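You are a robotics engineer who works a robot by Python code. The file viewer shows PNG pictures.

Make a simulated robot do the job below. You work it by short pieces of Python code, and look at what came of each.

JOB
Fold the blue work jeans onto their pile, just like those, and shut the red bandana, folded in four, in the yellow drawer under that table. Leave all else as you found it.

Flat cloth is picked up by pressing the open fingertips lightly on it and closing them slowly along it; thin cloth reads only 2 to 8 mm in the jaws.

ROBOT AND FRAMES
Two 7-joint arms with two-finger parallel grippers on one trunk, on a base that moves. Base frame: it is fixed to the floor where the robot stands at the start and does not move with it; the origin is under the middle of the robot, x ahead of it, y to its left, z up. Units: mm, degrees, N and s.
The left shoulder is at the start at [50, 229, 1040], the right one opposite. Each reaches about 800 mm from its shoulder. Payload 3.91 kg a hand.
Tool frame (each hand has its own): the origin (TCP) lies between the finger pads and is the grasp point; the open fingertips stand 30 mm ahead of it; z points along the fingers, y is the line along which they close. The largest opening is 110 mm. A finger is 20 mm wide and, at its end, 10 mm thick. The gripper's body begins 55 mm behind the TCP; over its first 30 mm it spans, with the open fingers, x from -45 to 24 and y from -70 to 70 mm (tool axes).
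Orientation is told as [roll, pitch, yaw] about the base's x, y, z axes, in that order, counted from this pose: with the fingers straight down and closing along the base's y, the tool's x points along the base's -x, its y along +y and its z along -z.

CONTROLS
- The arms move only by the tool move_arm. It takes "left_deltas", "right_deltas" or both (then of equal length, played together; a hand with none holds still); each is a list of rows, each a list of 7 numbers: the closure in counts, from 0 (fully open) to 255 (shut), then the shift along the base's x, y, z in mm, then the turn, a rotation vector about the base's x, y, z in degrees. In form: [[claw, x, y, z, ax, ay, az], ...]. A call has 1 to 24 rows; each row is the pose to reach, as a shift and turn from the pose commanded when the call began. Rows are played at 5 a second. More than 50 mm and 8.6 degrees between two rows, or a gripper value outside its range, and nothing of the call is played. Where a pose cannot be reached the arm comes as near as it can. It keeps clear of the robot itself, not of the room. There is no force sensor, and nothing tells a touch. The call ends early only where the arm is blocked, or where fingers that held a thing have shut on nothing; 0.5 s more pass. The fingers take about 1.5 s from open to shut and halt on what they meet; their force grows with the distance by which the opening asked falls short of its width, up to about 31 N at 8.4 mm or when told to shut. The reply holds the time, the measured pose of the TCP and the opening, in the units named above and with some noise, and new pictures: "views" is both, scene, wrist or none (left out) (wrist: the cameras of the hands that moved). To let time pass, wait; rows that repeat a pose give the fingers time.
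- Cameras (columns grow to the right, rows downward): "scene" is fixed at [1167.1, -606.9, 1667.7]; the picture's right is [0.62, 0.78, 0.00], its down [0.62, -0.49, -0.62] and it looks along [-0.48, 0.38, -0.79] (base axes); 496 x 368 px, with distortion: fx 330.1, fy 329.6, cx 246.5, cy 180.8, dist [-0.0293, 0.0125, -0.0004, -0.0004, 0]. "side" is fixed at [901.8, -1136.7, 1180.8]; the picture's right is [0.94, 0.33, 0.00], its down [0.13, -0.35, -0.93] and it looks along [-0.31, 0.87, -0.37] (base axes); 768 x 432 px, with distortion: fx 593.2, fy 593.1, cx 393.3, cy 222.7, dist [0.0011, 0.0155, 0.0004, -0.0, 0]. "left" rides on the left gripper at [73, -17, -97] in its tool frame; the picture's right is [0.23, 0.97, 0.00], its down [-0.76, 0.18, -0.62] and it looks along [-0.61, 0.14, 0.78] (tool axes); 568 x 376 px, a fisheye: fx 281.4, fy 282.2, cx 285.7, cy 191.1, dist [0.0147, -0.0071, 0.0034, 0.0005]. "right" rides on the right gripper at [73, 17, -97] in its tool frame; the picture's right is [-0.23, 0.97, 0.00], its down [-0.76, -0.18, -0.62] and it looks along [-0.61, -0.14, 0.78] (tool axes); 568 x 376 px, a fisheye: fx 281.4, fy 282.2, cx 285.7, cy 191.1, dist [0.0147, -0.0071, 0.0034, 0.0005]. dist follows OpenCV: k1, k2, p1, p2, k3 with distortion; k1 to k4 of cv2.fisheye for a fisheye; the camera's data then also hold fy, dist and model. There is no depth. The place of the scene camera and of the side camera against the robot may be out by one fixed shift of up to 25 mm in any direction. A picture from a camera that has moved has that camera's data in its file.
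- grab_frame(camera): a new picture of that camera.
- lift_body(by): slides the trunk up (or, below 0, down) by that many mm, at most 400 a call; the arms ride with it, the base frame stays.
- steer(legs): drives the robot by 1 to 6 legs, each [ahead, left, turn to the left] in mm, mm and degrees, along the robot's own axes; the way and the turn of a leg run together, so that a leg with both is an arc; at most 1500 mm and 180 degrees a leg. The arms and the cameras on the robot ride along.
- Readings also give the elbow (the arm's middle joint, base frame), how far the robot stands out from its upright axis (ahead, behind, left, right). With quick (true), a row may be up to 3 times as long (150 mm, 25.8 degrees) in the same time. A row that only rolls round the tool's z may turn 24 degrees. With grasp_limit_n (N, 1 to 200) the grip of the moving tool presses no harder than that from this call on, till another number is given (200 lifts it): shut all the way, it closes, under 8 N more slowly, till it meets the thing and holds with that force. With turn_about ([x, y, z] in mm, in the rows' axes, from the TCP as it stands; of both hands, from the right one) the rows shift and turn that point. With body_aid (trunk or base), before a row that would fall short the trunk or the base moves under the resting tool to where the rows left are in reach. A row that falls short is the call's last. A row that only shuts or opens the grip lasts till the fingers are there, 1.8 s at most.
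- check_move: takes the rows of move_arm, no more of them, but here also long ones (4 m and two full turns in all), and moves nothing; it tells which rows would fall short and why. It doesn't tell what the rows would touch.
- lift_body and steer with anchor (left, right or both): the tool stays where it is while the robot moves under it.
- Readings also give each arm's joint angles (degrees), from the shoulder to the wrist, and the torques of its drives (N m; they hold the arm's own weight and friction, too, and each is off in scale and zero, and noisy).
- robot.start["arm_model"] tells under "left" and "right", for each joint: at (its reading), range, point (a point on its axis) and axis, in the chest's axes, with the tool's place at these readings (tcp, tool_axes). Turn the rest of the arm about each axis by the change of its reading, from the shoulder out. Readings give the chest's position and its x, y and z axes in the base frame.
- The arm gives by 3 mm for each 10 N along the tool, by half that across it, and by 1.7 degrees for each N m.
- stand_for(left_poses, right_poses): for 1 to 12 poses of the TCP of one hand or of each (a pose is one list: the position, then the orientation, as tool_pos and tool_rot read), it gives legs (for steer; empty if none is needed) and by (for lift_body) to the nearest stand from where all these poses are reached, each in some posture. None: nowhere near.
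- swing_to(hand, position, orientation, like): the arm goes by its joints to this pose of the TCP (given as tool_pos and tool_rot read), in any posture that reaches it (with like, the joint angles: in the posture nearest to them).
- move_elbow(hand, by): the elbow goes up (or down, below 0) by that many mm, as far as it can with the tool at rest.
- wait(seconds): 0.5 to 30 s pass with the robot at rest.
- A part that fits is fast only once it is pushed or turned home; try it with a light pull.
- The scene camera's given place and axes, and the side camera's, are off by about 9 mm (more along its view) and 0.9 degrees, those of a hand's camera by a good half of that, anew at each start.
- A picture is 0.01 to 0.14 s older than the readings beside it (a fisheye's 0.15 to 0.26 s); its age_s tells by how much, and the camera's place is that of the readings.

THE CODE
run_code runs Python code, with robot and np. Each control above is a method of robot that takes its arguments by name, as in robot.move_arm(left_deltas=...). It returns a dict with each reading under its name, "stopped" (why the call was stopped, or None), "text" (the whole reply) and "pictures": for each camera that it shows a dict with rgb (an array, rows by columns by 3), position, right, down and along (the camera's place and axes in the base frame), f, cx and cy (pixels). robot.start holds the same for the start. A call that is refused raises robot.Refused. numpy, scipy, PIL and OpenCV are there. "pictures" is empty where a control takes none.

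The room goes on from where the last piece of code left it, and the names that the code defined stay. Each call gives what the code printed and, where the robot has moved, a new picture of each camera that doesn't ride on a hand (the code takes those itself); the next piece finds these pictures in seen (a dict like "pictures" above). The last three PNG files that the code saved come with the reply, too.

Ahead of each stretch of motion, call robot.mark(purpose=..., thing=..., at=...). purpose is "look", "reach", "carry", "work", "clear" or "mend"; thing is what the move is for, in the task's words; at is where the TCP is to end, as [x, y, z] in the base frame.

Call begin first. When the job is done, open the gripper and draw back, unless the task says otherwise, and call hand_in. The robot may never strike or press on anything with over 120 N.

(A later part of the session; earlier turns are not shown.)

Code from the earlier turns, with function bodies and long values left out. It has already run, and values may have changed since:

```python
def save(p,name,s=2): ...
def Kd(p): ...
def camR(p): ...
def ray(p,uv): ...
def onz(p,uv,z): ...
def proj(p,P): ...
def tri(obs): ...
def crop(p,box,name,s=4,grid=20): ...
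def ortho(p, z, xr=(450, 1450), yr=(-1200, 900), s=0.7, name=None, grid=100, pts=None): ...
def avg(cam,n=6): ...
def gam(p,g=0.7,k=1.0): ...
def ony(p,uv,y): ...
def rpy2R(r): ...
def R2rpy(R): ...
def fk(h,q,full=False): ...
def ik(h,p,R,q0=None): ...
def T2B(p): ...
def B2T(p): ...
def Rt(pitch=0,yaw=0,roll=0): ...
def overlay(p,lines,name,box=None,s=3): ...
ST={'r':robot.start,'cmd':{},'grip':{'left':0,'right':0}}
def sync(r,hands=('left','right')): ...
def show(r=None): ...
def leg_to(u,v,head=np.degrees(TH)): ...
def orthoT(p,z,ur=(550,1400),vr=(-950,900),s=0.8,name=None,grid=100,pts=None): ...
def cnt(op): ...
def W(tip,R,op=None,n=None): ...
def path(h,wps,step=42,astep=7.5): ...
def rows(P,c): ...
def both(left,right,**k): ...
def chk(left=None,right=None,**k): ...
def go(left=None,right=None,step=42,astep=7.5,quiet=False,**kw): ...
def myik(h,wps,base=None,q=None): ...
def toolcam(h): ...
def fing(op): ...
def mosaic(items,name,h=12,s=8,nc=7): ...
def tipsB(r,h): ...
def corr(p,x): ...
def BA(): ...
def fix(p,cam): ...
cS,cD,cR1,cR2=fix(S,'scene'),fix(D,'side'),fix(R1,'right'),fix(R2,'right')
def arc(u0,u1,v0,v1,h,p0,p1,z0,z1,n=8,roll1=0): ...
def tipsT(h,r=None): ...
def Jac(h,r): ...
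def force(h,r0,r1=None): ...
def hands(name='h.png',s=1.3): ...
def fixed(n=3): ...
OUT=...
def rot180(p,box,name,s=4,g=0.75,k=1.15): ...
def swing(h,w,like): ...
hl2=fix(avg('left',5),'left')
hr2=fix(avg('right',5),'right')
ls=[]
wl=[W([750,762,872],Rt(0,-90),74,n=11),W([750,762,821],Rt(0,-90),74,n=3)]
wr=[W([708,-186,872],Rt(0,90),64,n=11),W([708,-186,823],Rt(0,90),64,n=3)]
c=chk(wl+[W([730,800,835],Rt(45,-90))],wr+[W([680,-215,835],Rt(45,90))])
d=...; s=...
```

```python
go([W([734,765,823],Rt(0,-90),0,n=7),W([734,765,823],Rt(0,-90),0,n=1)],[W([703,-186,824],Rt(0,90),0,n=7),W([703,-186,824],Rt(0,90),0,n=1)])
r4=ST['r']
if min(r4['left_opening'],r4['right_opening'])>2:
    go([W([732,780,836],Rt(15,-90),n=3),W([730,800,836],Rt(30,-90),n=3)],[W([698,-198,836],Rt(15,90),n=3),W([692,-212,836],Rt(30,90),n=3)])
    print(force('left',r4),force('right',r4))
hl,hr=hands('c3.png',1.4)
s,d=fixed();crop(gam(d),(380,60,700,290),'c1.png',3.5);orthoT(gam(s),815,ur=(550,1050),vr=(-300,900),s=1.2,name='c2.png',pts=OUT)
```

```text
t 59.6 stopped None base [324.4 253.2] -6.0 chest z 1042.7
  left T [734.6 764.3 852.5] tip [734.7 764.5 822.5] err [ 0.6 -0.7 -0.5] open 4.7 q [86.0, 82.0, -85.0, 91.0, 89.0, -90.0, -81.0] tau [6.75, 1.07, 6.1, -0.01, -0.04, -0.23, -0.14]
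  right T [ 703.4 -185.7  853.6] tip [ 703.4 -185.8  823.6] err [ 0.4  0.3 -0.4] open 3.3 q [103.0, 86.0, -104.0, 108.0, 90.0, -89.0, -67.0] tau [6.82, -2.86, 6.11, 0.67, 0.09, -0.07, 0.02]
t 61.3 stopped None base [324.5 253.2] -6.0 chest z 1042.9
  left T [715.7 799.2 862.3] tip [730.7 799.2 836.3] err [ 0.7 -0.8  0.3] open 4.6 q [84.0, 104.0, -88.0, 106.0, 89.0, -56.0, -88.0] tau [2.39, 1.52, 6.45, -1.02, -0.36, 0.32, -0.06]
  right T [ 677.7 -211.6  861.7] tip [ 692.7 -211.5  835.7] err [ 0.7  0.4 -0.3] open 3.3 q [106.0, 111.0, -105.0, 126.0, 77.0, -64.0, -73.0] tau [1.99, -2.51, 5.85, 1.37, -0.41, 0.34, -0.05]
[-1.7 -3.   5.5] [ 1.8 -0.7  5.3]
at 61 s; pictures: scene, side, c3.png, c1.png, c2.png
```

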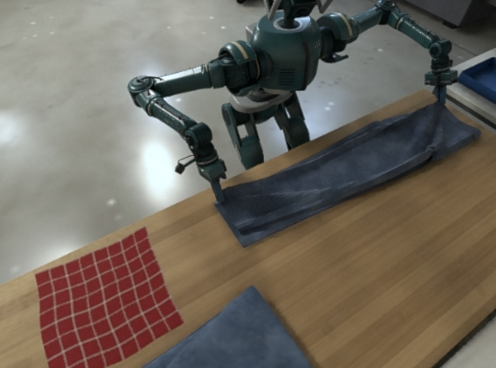

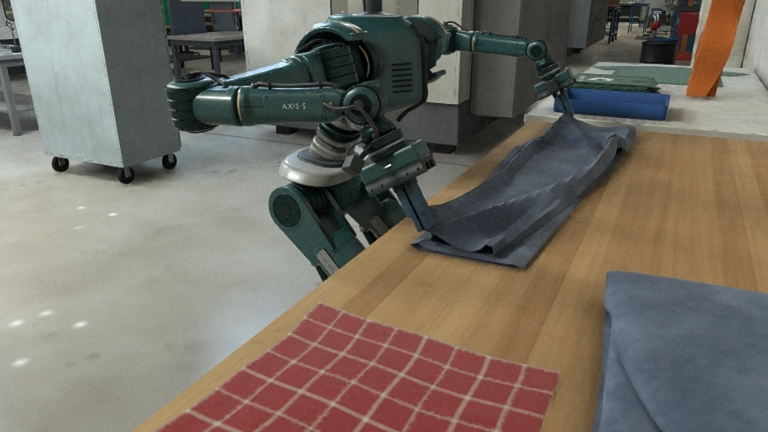

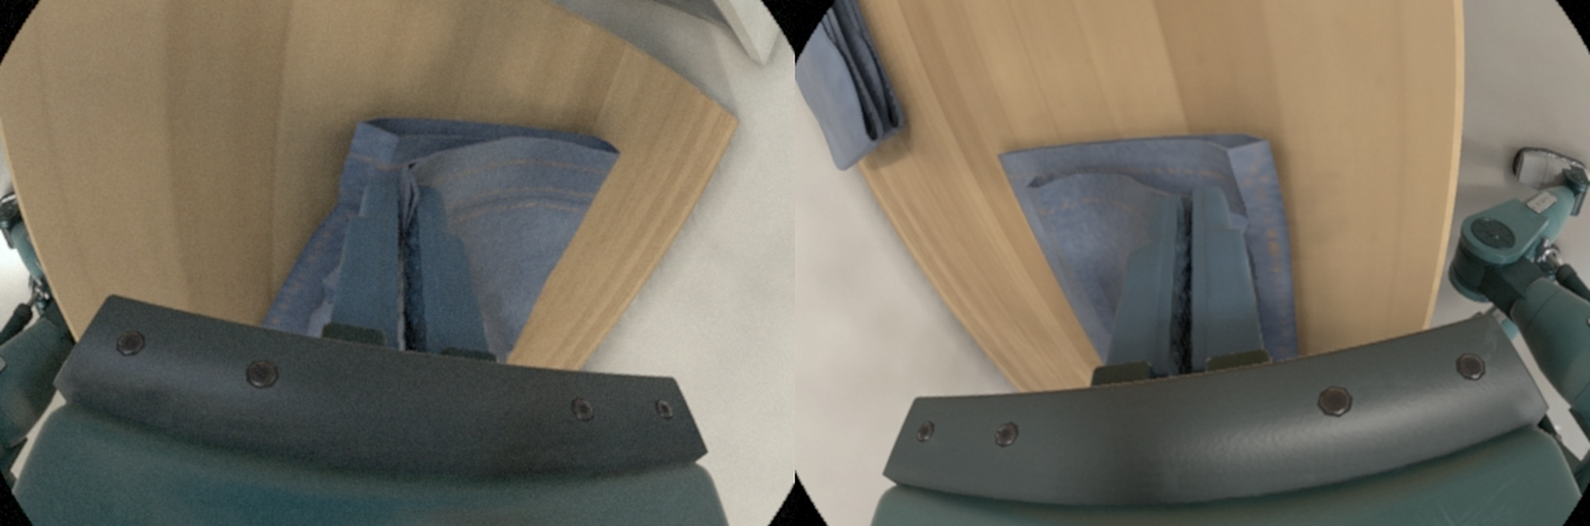

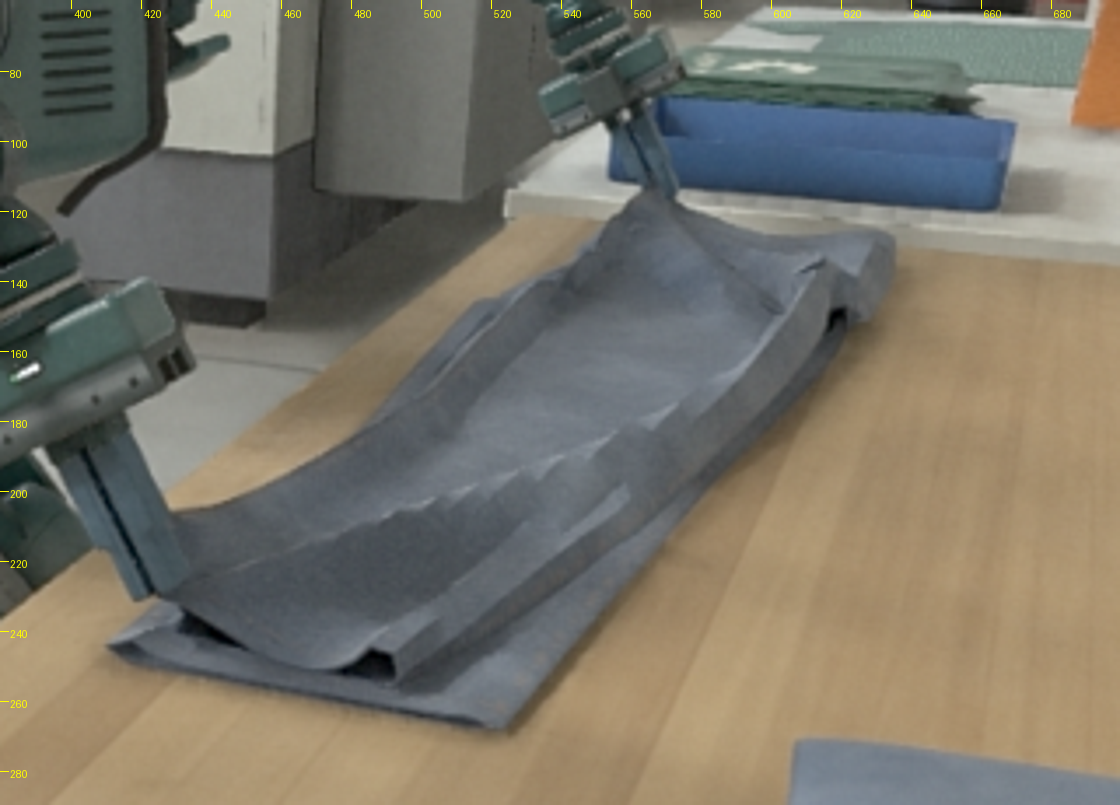

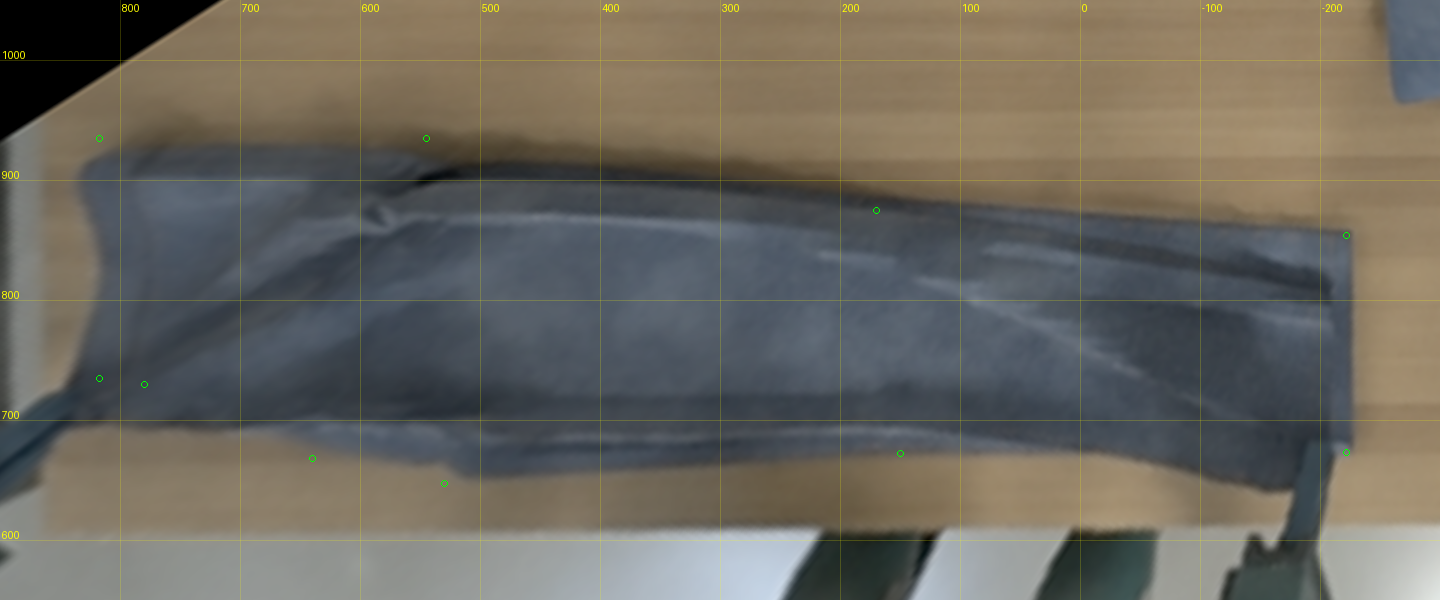

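```python
go([W([745,800,870],Rt(30,-90),n=2),W([795,802,880],Rt(40,-90),n=3)],[W([715,-212,885],Rt(30,90),n=2),W([785,-212,900],Rt(45,90),n=3)])
hl,hr=hands('c3.png',1.4)
s,d=fixed();crop(gam(d),(380,60,700,290),'c1.png',3.5);orthoT(gam(s),815,ur=(550,1050),vr=(-300,900),s=1.2,name='c2.png',pts=OUT)
```

```text
t 62.8 stopped None base [324.4 253.2] -6.0 chest z 1042.9
  left T [775.8 801.4 902.8] tip [795.  801.3 879.7] err [ 0.1 -0.6 -0.2] open 4.6 q [84.0, 98.0, -84.0, 100.0, 89.0, -51.0, -87.0] tau [4.82, 1.84, 6.94, -0.94, -0.35, 0.83, -0.13]
  right T [ 763.7 -211.3  920.9] tip [ 784.9 -211.2  899.6] err [-0.1  0.7 -0.3] open 3.3 q [106.0, 101.0, -101.0, 118.0, 74.0, -53.0, -68.0] tau [4.47, -2.5, 6.73, 0.65, -0.53, 0.79, 0.03]
at 64 s; pictures: scene, side, c3.png, c1.png, c2.png
```

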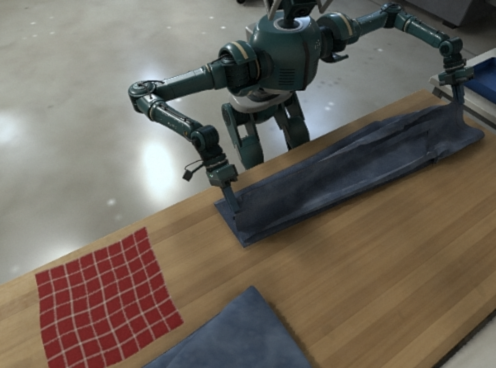

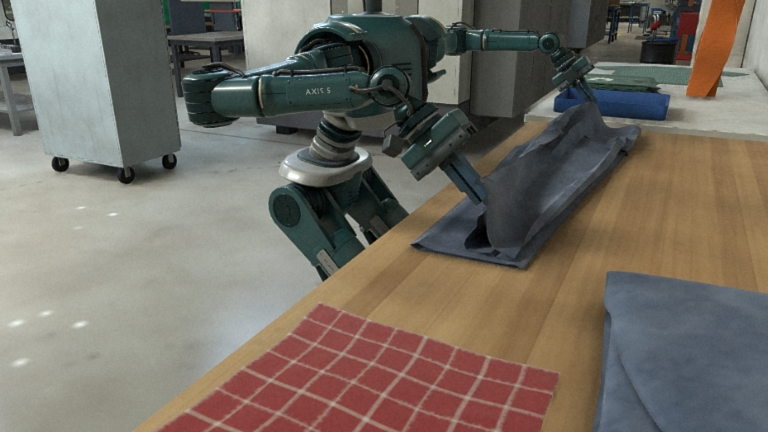

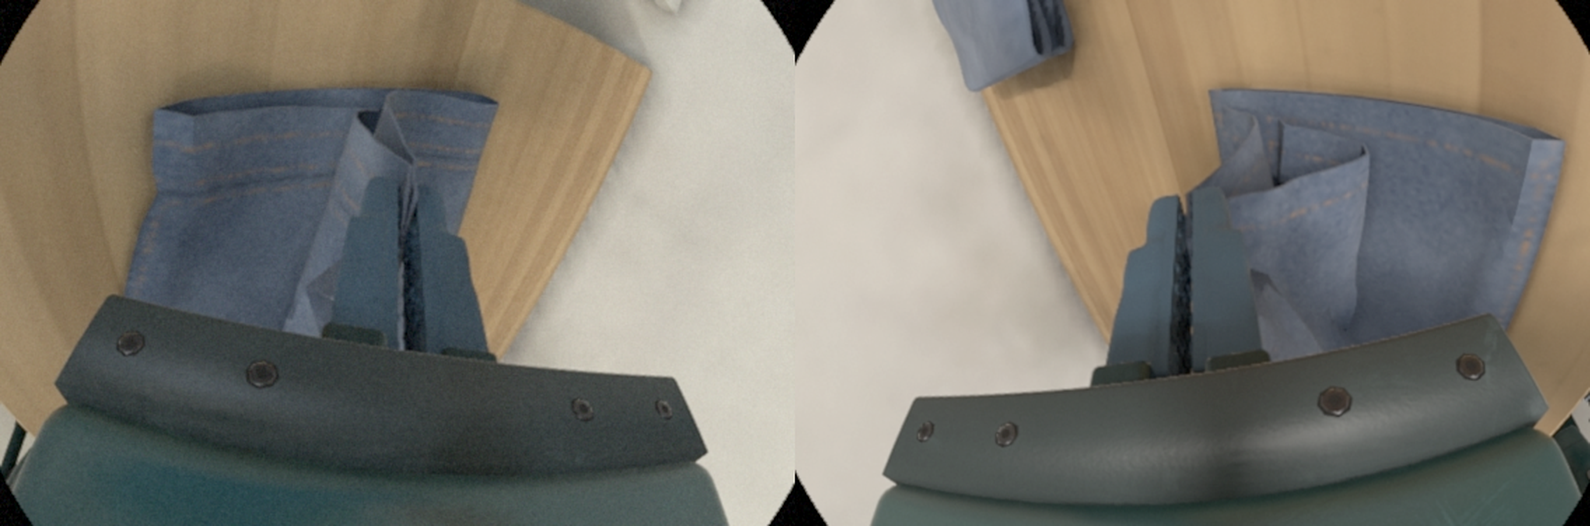

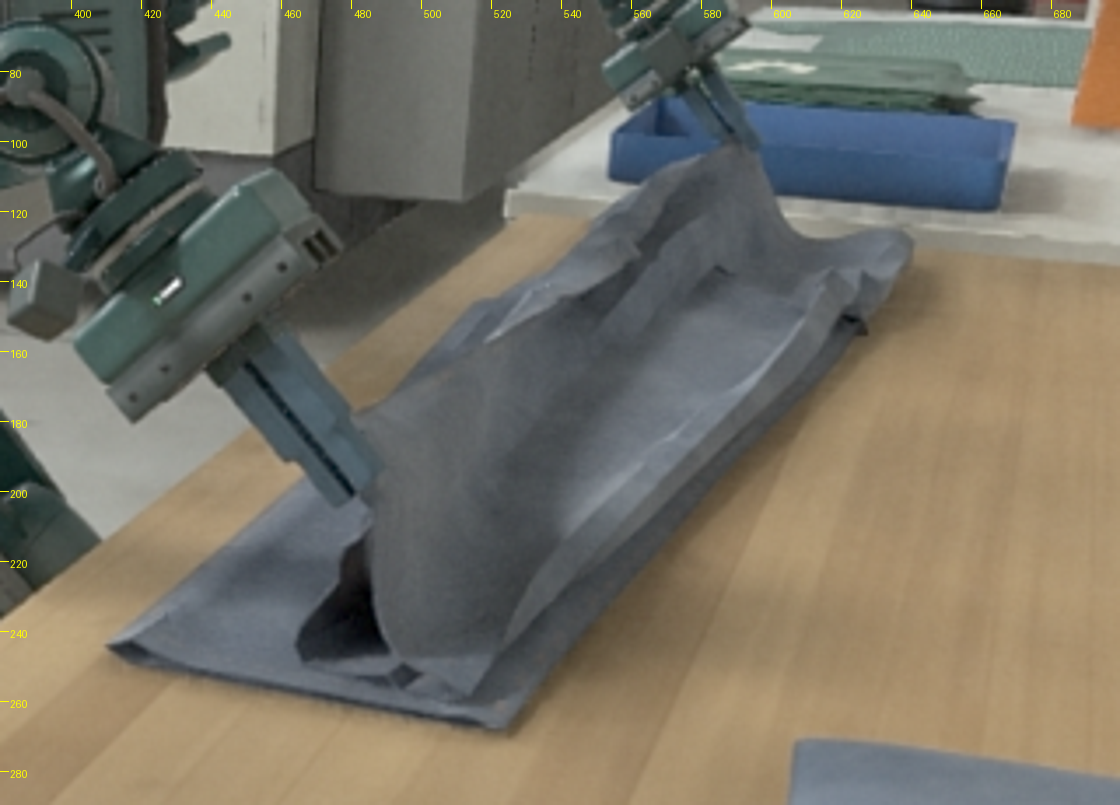

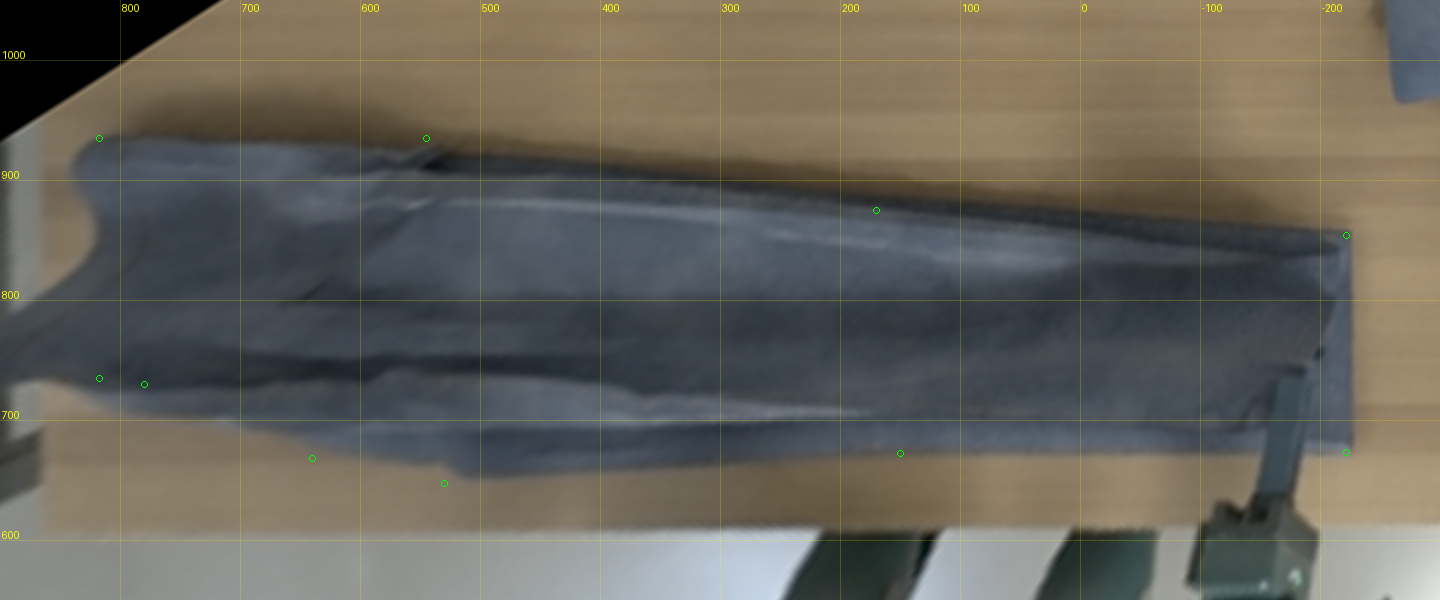

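```python
wl=[W([782,802,855],Rt(48,-90),n=2),W([765,803,831],Rt(55,-90),n=2),W([765,803,833],Rt(55,-90),25,n=2)]
wr=[W([745,-213,865],Rt(50,90),n=2),W([716,-214,829],Rt(55,90),n=3),W([716,-214,831],Rt(55,90),25,n=1)]
cl=[W([722,803,850],Rt(52,-90),30,n=2),W([705,815,900],Rt(30,-75),50,n=4)]
cr=[W([672,-214,848],Rt(52,90),30,n=2),W([660,-230,900],Rt(30,75),50,n=4)]
c=chk(wl+cl,wr+cr)
if 'short' not in c['text']:
    go(wl,wr)
    robot.mark(purpose='clear',thing='blue work jeans',at=cr[-1]['p'].tolist())
    go(cl,cr)
    hl,hr=hands('c3.png',1.4)
    s,d=fixed();crop(gam(d),(380,60,700,290),'c1.png',3.5);orthoT(gam(s),815,ur=(550,1050),vr=(-300,900),s=1.2,name='c2.png',pts=OUT)
```

```text
12 rows: every row is in reach
t 65.2 stopped None base [324.4 253.2] -6.0 chest z 1042.3
  left T [740.6 802.7 850.1] tip [765.2 802.7 832.8] err [ 0.2 -0.3 -0.1] open 25.2 q [82.0, 108.0, -100.0, 108.0, 85.0, -18.0, -88.0] tau [2.61, 0.56, 6.43, 0.12, -0.04, 0.7, -0.12]
  right T [ 692.2 -213.5  847.8] tip [ 716.8 -213.3  830.6] err [ 0.8  0.5 -0.4] open 25.3 q [104.0, 121.0, -117.0, 128.0, 58.0, -29.0, -69.0] tau [0.26, -2.86, 5.98, 2.43, 0.01, 0.69, 0.02]
t 66.9 stopped None base [324.4 253.2] -6.0 chest z 1043.6
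  left T [690.1 815.2 926.3] tip [705.1 815.1 900.3] err [0.1 0.2 0.3] open 50.2 q [82.0, 108.0, -76.0, 106.0, 96.0, -66.0, -77.0] tau [1.75, 1.16, 6.16, -0.19, -0.12, 0.49, -0.16]
  right T [ 644.4 -228.8  926.4] tip [ 659.5 -228.8  900.4] err [-0.6  1.2  0.4] open 49.7 q [95.0, 117.0, -83.0, 126.0, 90.0, -71.0, -65.0] tau [0.73, -1.66, 5.45, 0.64, -0.1, 0.6, 0.0]
at 67 s; pictures: scene, side, c3.png, c1.png, c2.png
```

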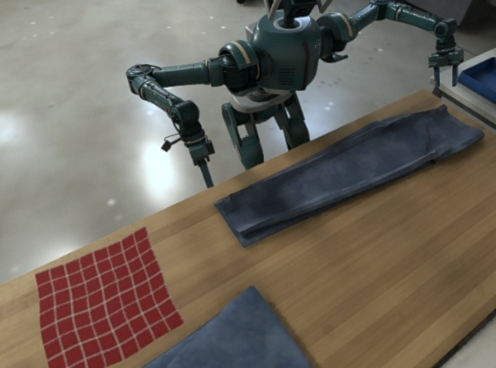

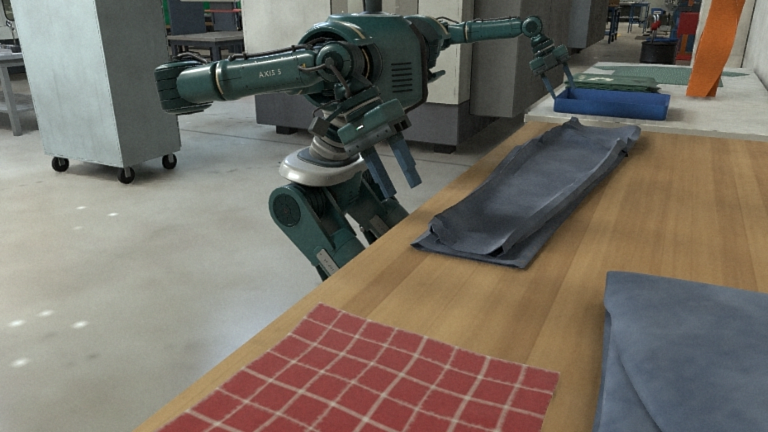

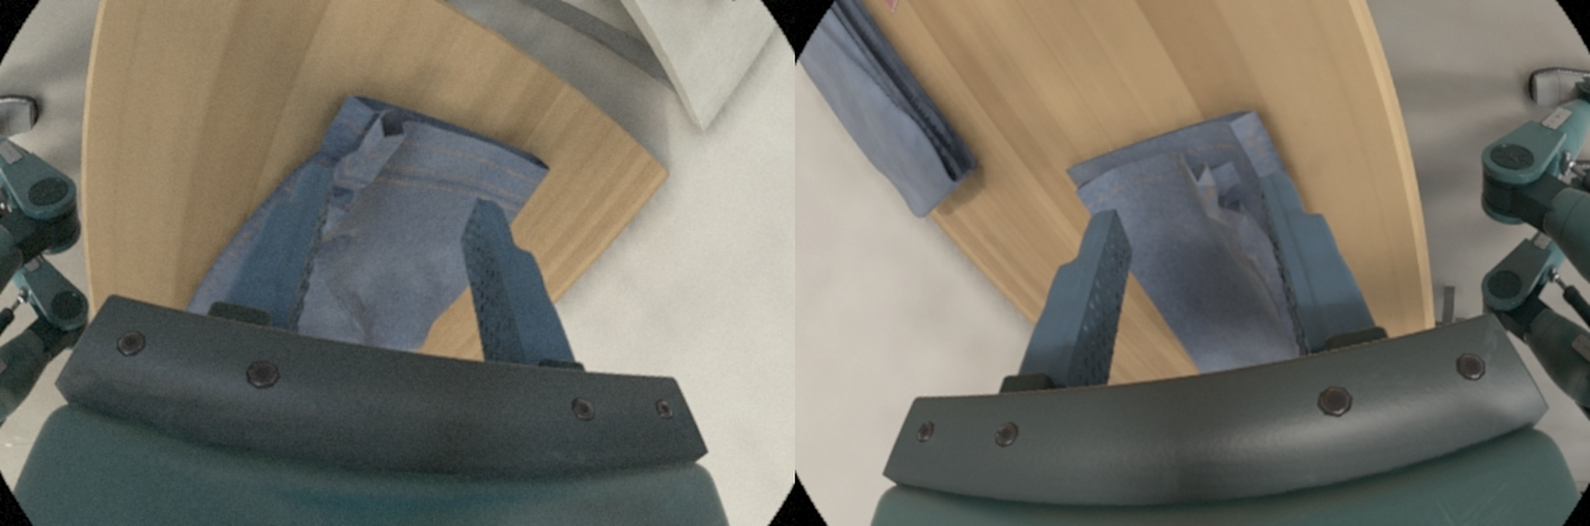

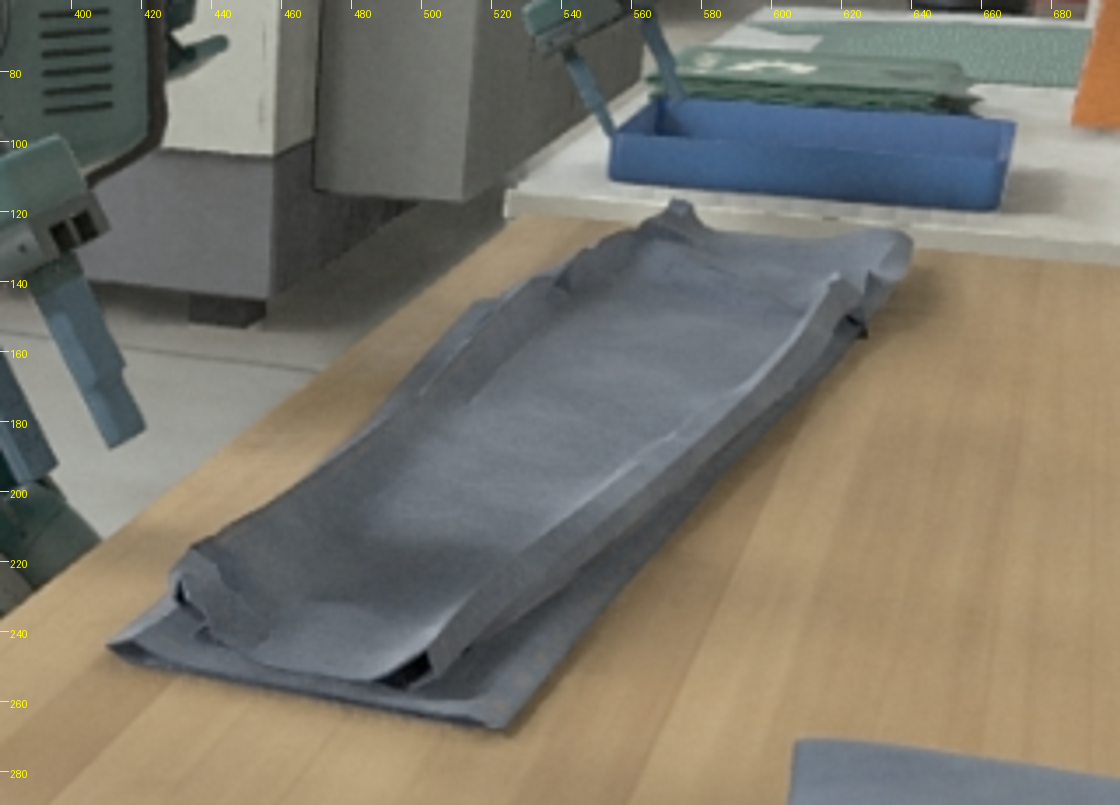

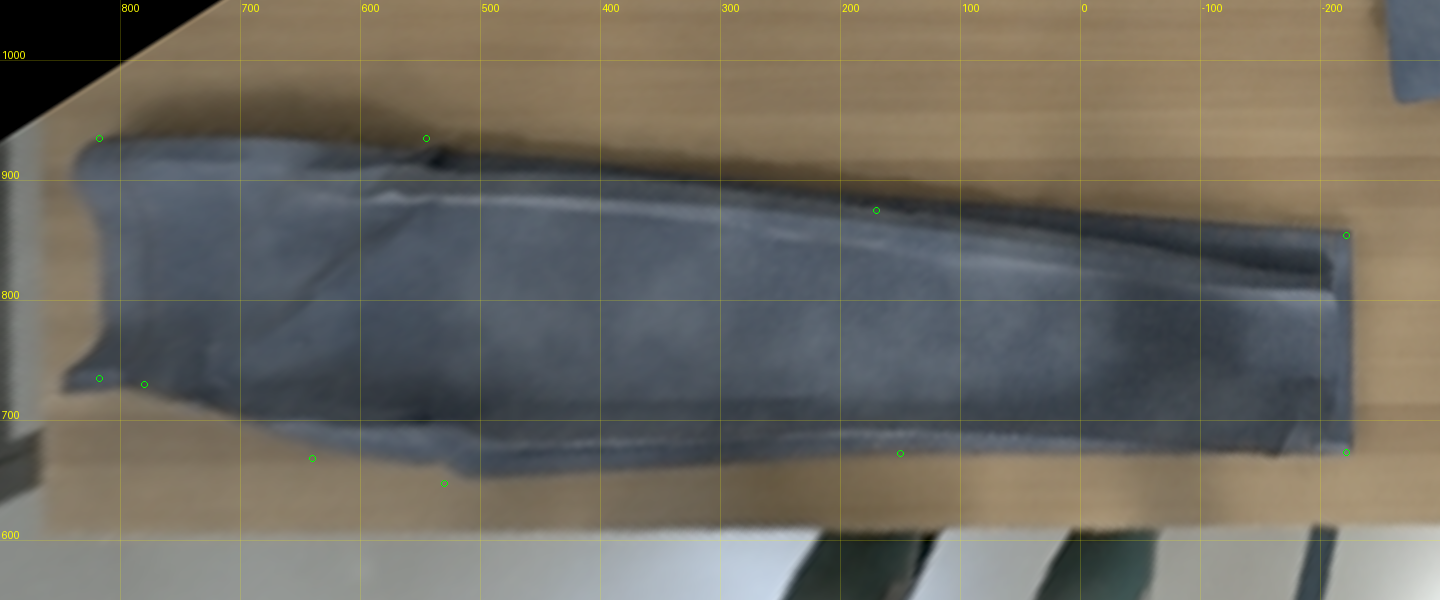

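```python
orthoT(gam(cR2),843,ur=(930,1330),vr=(-720,-200),s=2.4,grid=50,name='c1.png')
orthoT(gam(cS),843,ur=(930,1330),vr=(-720,-200),s=2.4,grid=50,name='c2.png')
zb=1210
print('grasp/lift');myik('right',[W([745,-190,815],Rt(20)),W([755,-90,1010],Rt(20,0,25)),W([765,47,1170],Rt(20,0,15)),W([962,-82,1245],Rt(20,0,15))],base=[324,253,zb],q=[100,80,-95,100,90,-80,20])
myik('left',[W([825,780,815],Rt(28)),W([818,680,1010],Rt(28,0,-25)),W([810,547,1170],Rt(28,0,-15)),W([980,418,1245],Rt(28,0,-15))],base=[324,253,zb],q=[100,80,-95,100,90,-80,20])
for z in (1210,1100):
    print('pile',z);myik('right',[W([1115,-640,1080],Rt(20,0,10)),W([1100,-520,1040],Rt(20,0,-20)),W([1085,-370,885],Rt(20,0,-50))],base=[480,-290,z],q=[100,50,-95,70,90,-80,20])
    myik('left',[W([1135,-120,1170],Rt(28,0,-15))],base=[480,-290,z],q=[100,50,-95,70,90,-80,20])
    myik('left',[W([1160,-400,1160],Rt(28,0,15)),W([1172,-520,1020],Rt(28,0,35)),W([1175,-600,900],Rt(28,0,55))],base=[480,-750,z],q=[100,50,-95,70,90,-80,20])
```

```text
grasp/lift
right [ 735. -190.  843.] err 0.0 [76.0, 81.0, -111.0, 103.0, 66.0, -40.0, 34.0]
right [ 745. -102. 1036.] err 0.0 [92.0, 89.0, -95.0, 114.0, 104.0, -59.0, 25.0]
right [ 755.   40. 1197.] err 0.0 [115.0, 62.0, -88.0, 116.0, 103.0, -83.0, 60.0]
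right [ 952.  -89. 1272.] err 0.0 [114.0, 36.0, -88.0, 41.0, 103.0, -93.0, 11.0]
left [811. 780. 841.] err 0.0 [72.0, 74.0, -105.0, 78.0, 89.0, -29.0, 6.0]
left [ 804.  691. 1034.] err 0.0 [87.0, 86.0, -91.0, 95.0, 111.0, -55.0, 8.0]
left [ 796.  554. 1196.] err 0.0 [109.0, 71.0, -84.0, 110.0, 96.0, -80.0, 45.0]
left [ 966.  425. 1271.] err 0.0 [112.0, 28.0, -85.0, 59.0, 95.0, -81.0, 38.0]
pile 1210
right [1105. -645. 1108.] err 0.0 [98.0, 48.0, -90.0, 64.0, 96.0, -76.0, 17.0]
right [1090. -510. 1066.] err 0.0 [101.0, 29.0, -103.0, 78.0, 73.0, -85.0, 46.0]
right [1075. -348.  903.] err 0.0 [75.0, -18.0, -115.0, 28.0, 54.0, -93.0, 47.0]
left [1121. -113. 1196.] err 0.0 [105.0, 33.0, -88.0, 70.0, 92.0, -73.0, 42.0]
left [1146. -407. 1186.] err 0.0 [109.0, 37.0, -98.0, 60.0, 78.0, -79.0, 19.0]
left [1158. -535. 1042.] err 0.0 [96.0, 16.0, -110.0, 59.0, 60.0, -80.0, 41.0]
left [1161. -622.  915.] err 11.1 [71.0, -19.0, -101.0, 8.0, 30.0, -75.0, 32.0]
pile 1100
right [1105. -645. 1108.] err 0.0 [109.0, 42.0, -88.0, 53.0, 98.0, -88.0, 14.0]
right [1090. -510. 1066.] err 0.0 [111.0, 27.0, -100.0, 72.0, 80.0, -94.0, 38.0]
right [1075. -348.  903.] err 0.0 [92.0, -12.0, -116.0, 47.0, 66.0, -101.0, 48.0]
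left [1121. -113. 1196.] err 0.0 [115.0, 25.0, -85.0, 53.0, 97.0, -84.0, 34.0]
left [1146. -407. 1186.] err 0.0 [118.0, 27.0, -97.0, 40.0, 82.0, -87.0, 7.0]
left [1158. -535. 1042.] err 0.0 [107.0, 15.0, -108.0, 57.0, 67.0, -86.0, 32.0]
left [1161. -622.  915.] err 0.0 [89.0, -10.0, -120.0, 31.0, 56.0, -86.0, 34.0]
at 67 s; pictures: c1.png, c2.png
```

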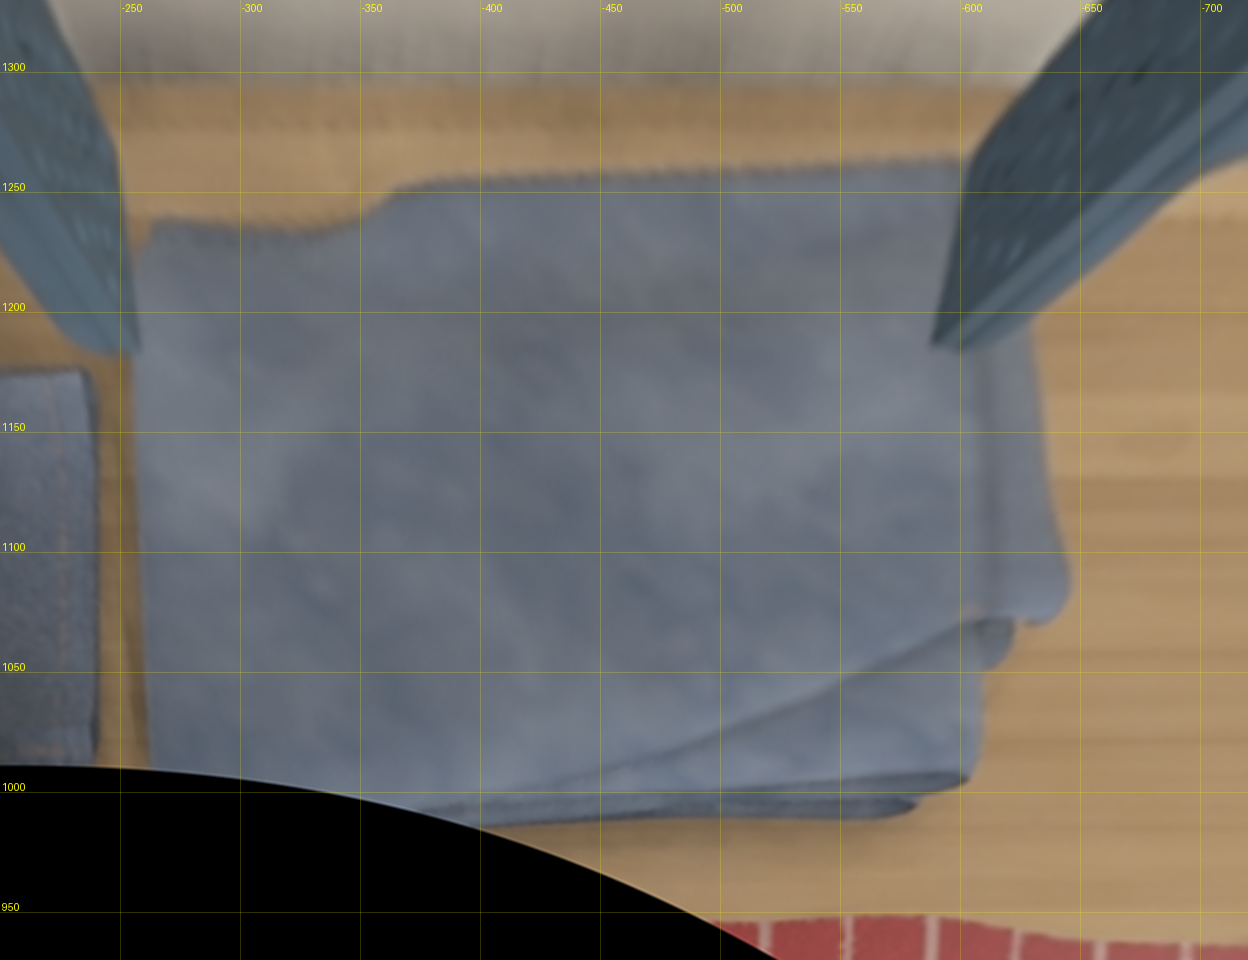

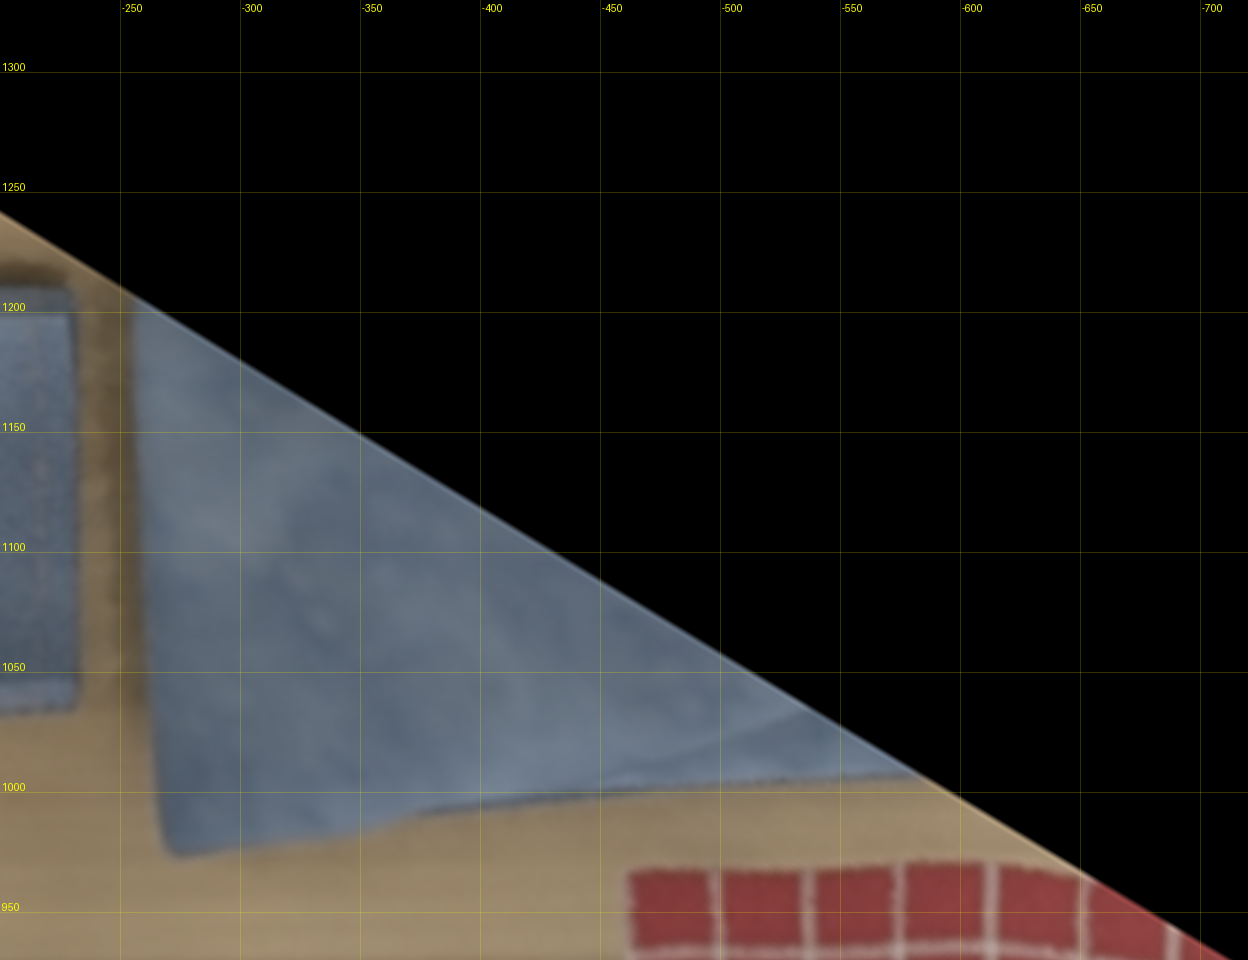

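```python
PILE=[[975,-268],[1005,-604],[1060,-610],[1072,-642],[1200,-630],[1266,-625],[1255,-375],[1235,-340],[1238,-258],[975,-268]]
robot.mark(purpose='reach',thing='blue work jeans',at=W([745,-188,815],Rt(20))['p'].tolist())
r=robot.lift_body(by=155);sync(r)
wl=[W([822,778,862],Rt(28),64,n=11)];wr=[W([745,-186,862],Rt(20),64,n=11)]
c=chk(wl,wr)
if 'short' not in c['text']:
    go(wl,wr)
    hl=fix(avg('left',3),'left');hr=fix(avg('right',3),'right');r5=ST['r']
    orthoT(gam(hl),815,ur=(700,1000),vr=(640,900),s=3,grid=50,name='c1.png',pts=tipsT('left'))
    orthoT(gam(hr),811,ur=(640,940),vr=(-300,-40),s=3,grid=50,name='c2.png',pts=tipsT('right'));hands('c3.png',1.4)
```

```text
11 rows: every row is in reach
t 72.6 stopped None base [324.4 253.2] -6.0 chest z 1198.0
  left T [808.6 777.5 888.7] tip [822.6 777.6 862.2] err [ 0.7 -0.5  0.2] open 63.7 q [69.0, 80.0, -91.0, 86.0, 83.0, -40.0, 9.0] tau [7.16, 3.67, 6.02, -0.09, -0.09, 0.38, -0.13]
  right T [ 734.3 -185.8  890.7] tip [ 744.6 -185.8  862.5] err [-0.5  0.2  0.5] open 64.1 q [78.0, 88.0, -102.0, 110.0, 70.0, -50.0, 30.0] tau [6.27, 2.19, 5.78, 1.72, -0.01, 0.24, -0.04]
at 73 s; pictures: scene, side, c1.png, c2.png, c3.png
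```

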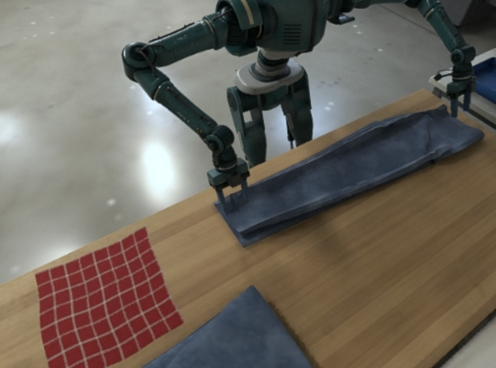

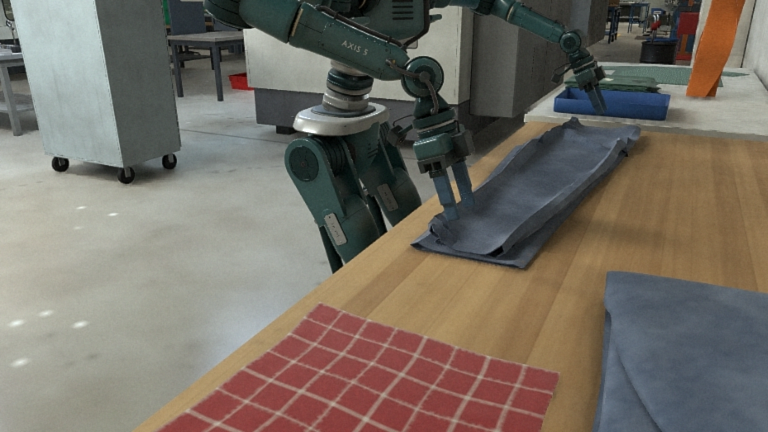

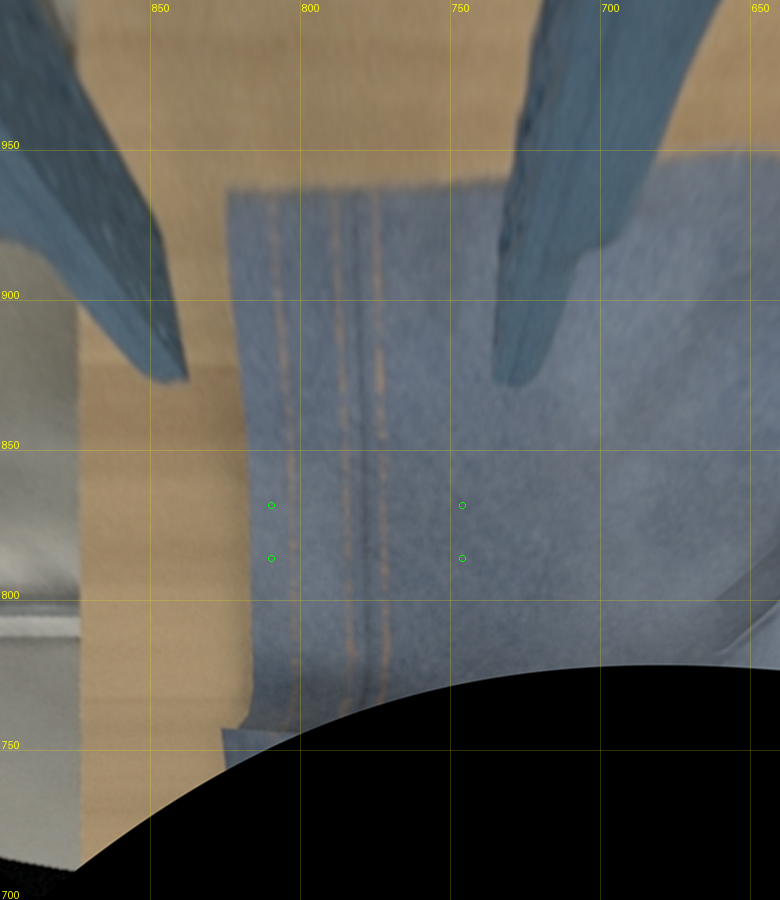

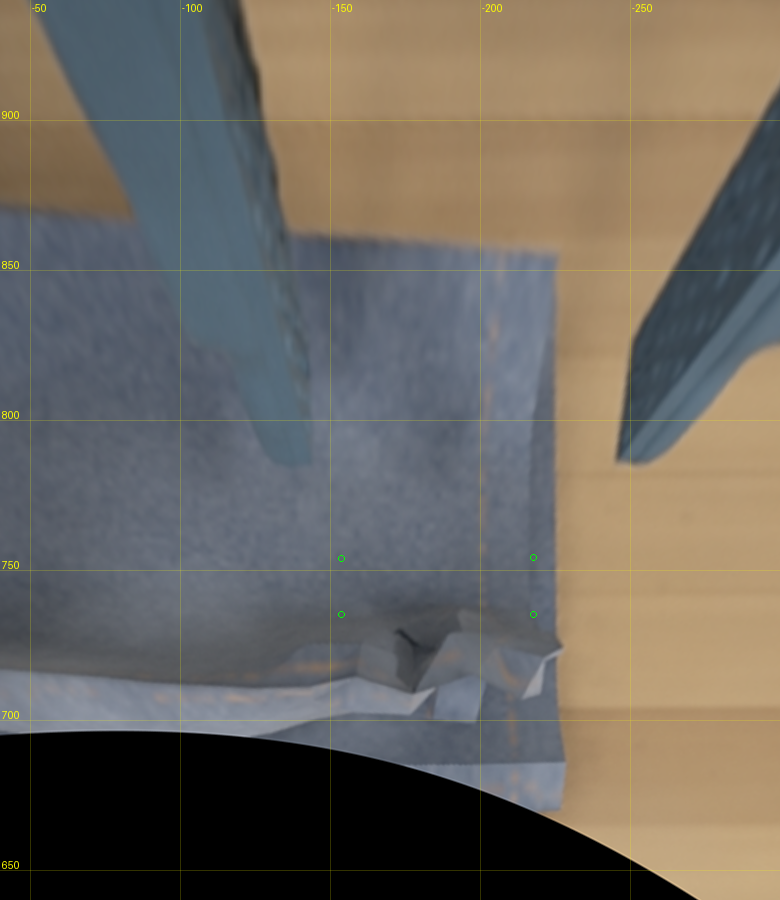

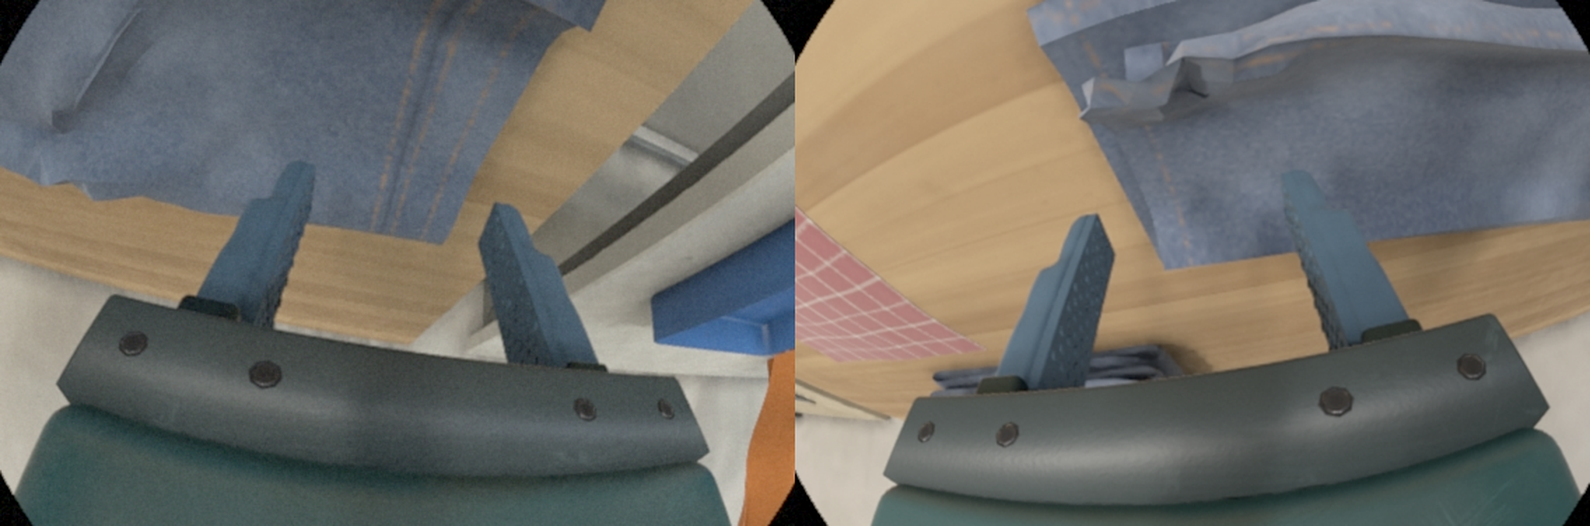

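```python
go([W([832,774,822],Rt(28),64,n=2),W([832,774,809],Rt(28),64,n=2)],[W([768,-178,822],Rt(20),64,n=2),W([768,-178,809],Rt(20),64,n=2)])
print(force('left',r5),force('right',r5));hands('c3.png',1.4)
```

```text
t 73.8 stopped None base [324.4 253.2] -6.0 chest z 1198.9
  left T [818.  773.7 836.9] tip [832.  773.8 810.4] err [ 0.  -0.3  1.4] open 63.7 q [64.0, 74.0, -93.0, 79.0, 83.0, -33.0, 9.0] tau [7.11, 5.12, 4.92, 0.11, -0.12, 0.21, -0.02]
  right T [ 757.3 -177.9  838.8] tip [ 767.7 -177.9  810.6] err [-0.4  0.1  1.6] open 64.0 q [77.0, 78.0, -110.0, 101.0, 67.0, -42.0, 35.0] tau [6.96, 1.73, 5.05, 1.65, 0.0, 0.17, 0.02]
[ 4.5  0.1 -2.6] [-0.9 -0.2  0.9]
at 74 s; pictures: scene, side, c3.png
```

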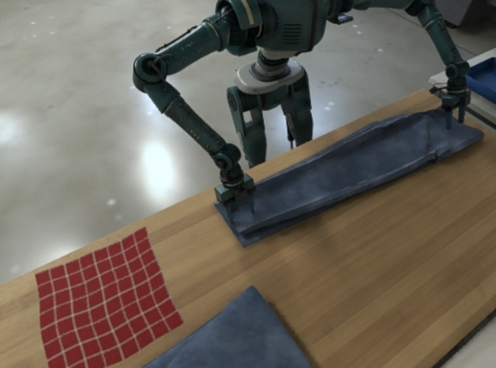

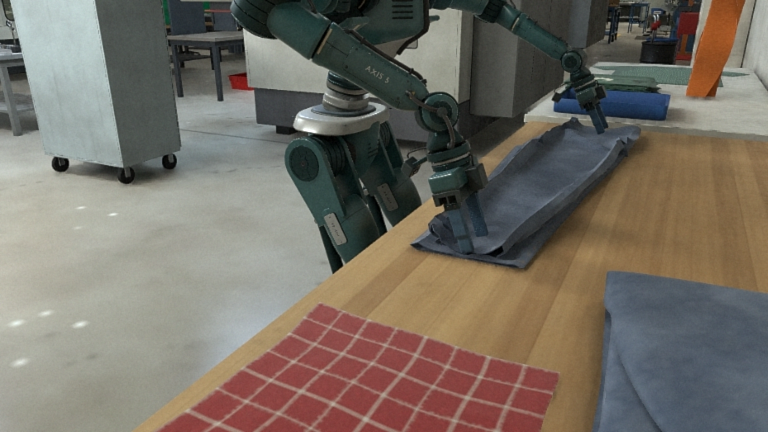

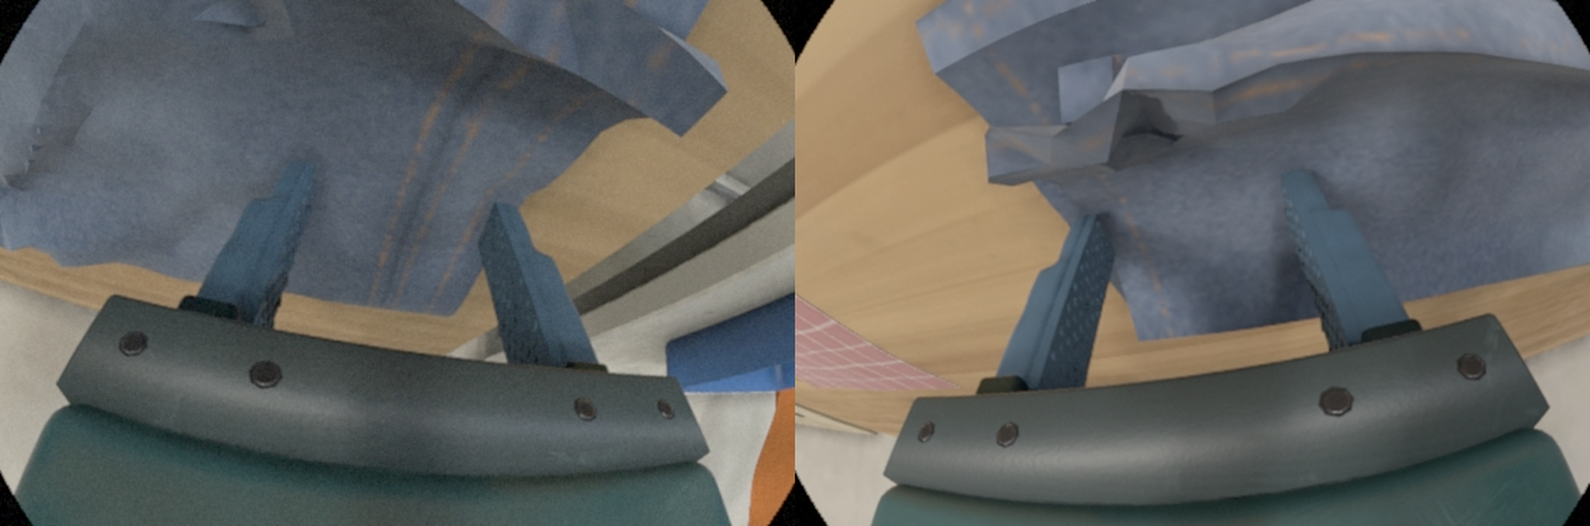

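```python
go([W([832,774,807],Rt(28),64,n=1),W([832,752,807],Rt(28),10,n=10),W([832,752,807],Rt(28),0,n=1)],[W([768,-178,807],Rt(20),64,n=1),W([768,-156,807],Rt(20),10,n=10),W([768,-156,807],Rt(20),0,n=1)])
hands('c3.png',1.4);s,d=fixed();crop(gam(d),(400,180,560,290),'c1.png',7)
```

```text
t 81.5 stopped None base [324.4 253.2] -6.0 chest z 1198.8
  left T [818.2 751.8 835.7] tip [832.3 751.7 809.2] err [ 0.3 -0.2  2.2] open 3.5 q [63.0, 74.0, -93.0, 82.0, 78.0, -33.0, 15.0] tau [6.48, 4.29, 4.21, -0.23, -0.04, 0.03, -0.09]
  right T [ 757.9 -156.2  838.6] tip [ 768.3 -156.1  810.4] err [ 0.2 -0.2  3.4] open 8.2 q [76.0, 77.0, -109.0, 104.0, 63.0, -43.0, 40.0] tau [5.8, 1.69, 3.71, 1.46, 0.02, -0.05, 0.01]
at 82 s; pictures: scene, side, c3.png, c1.png
```

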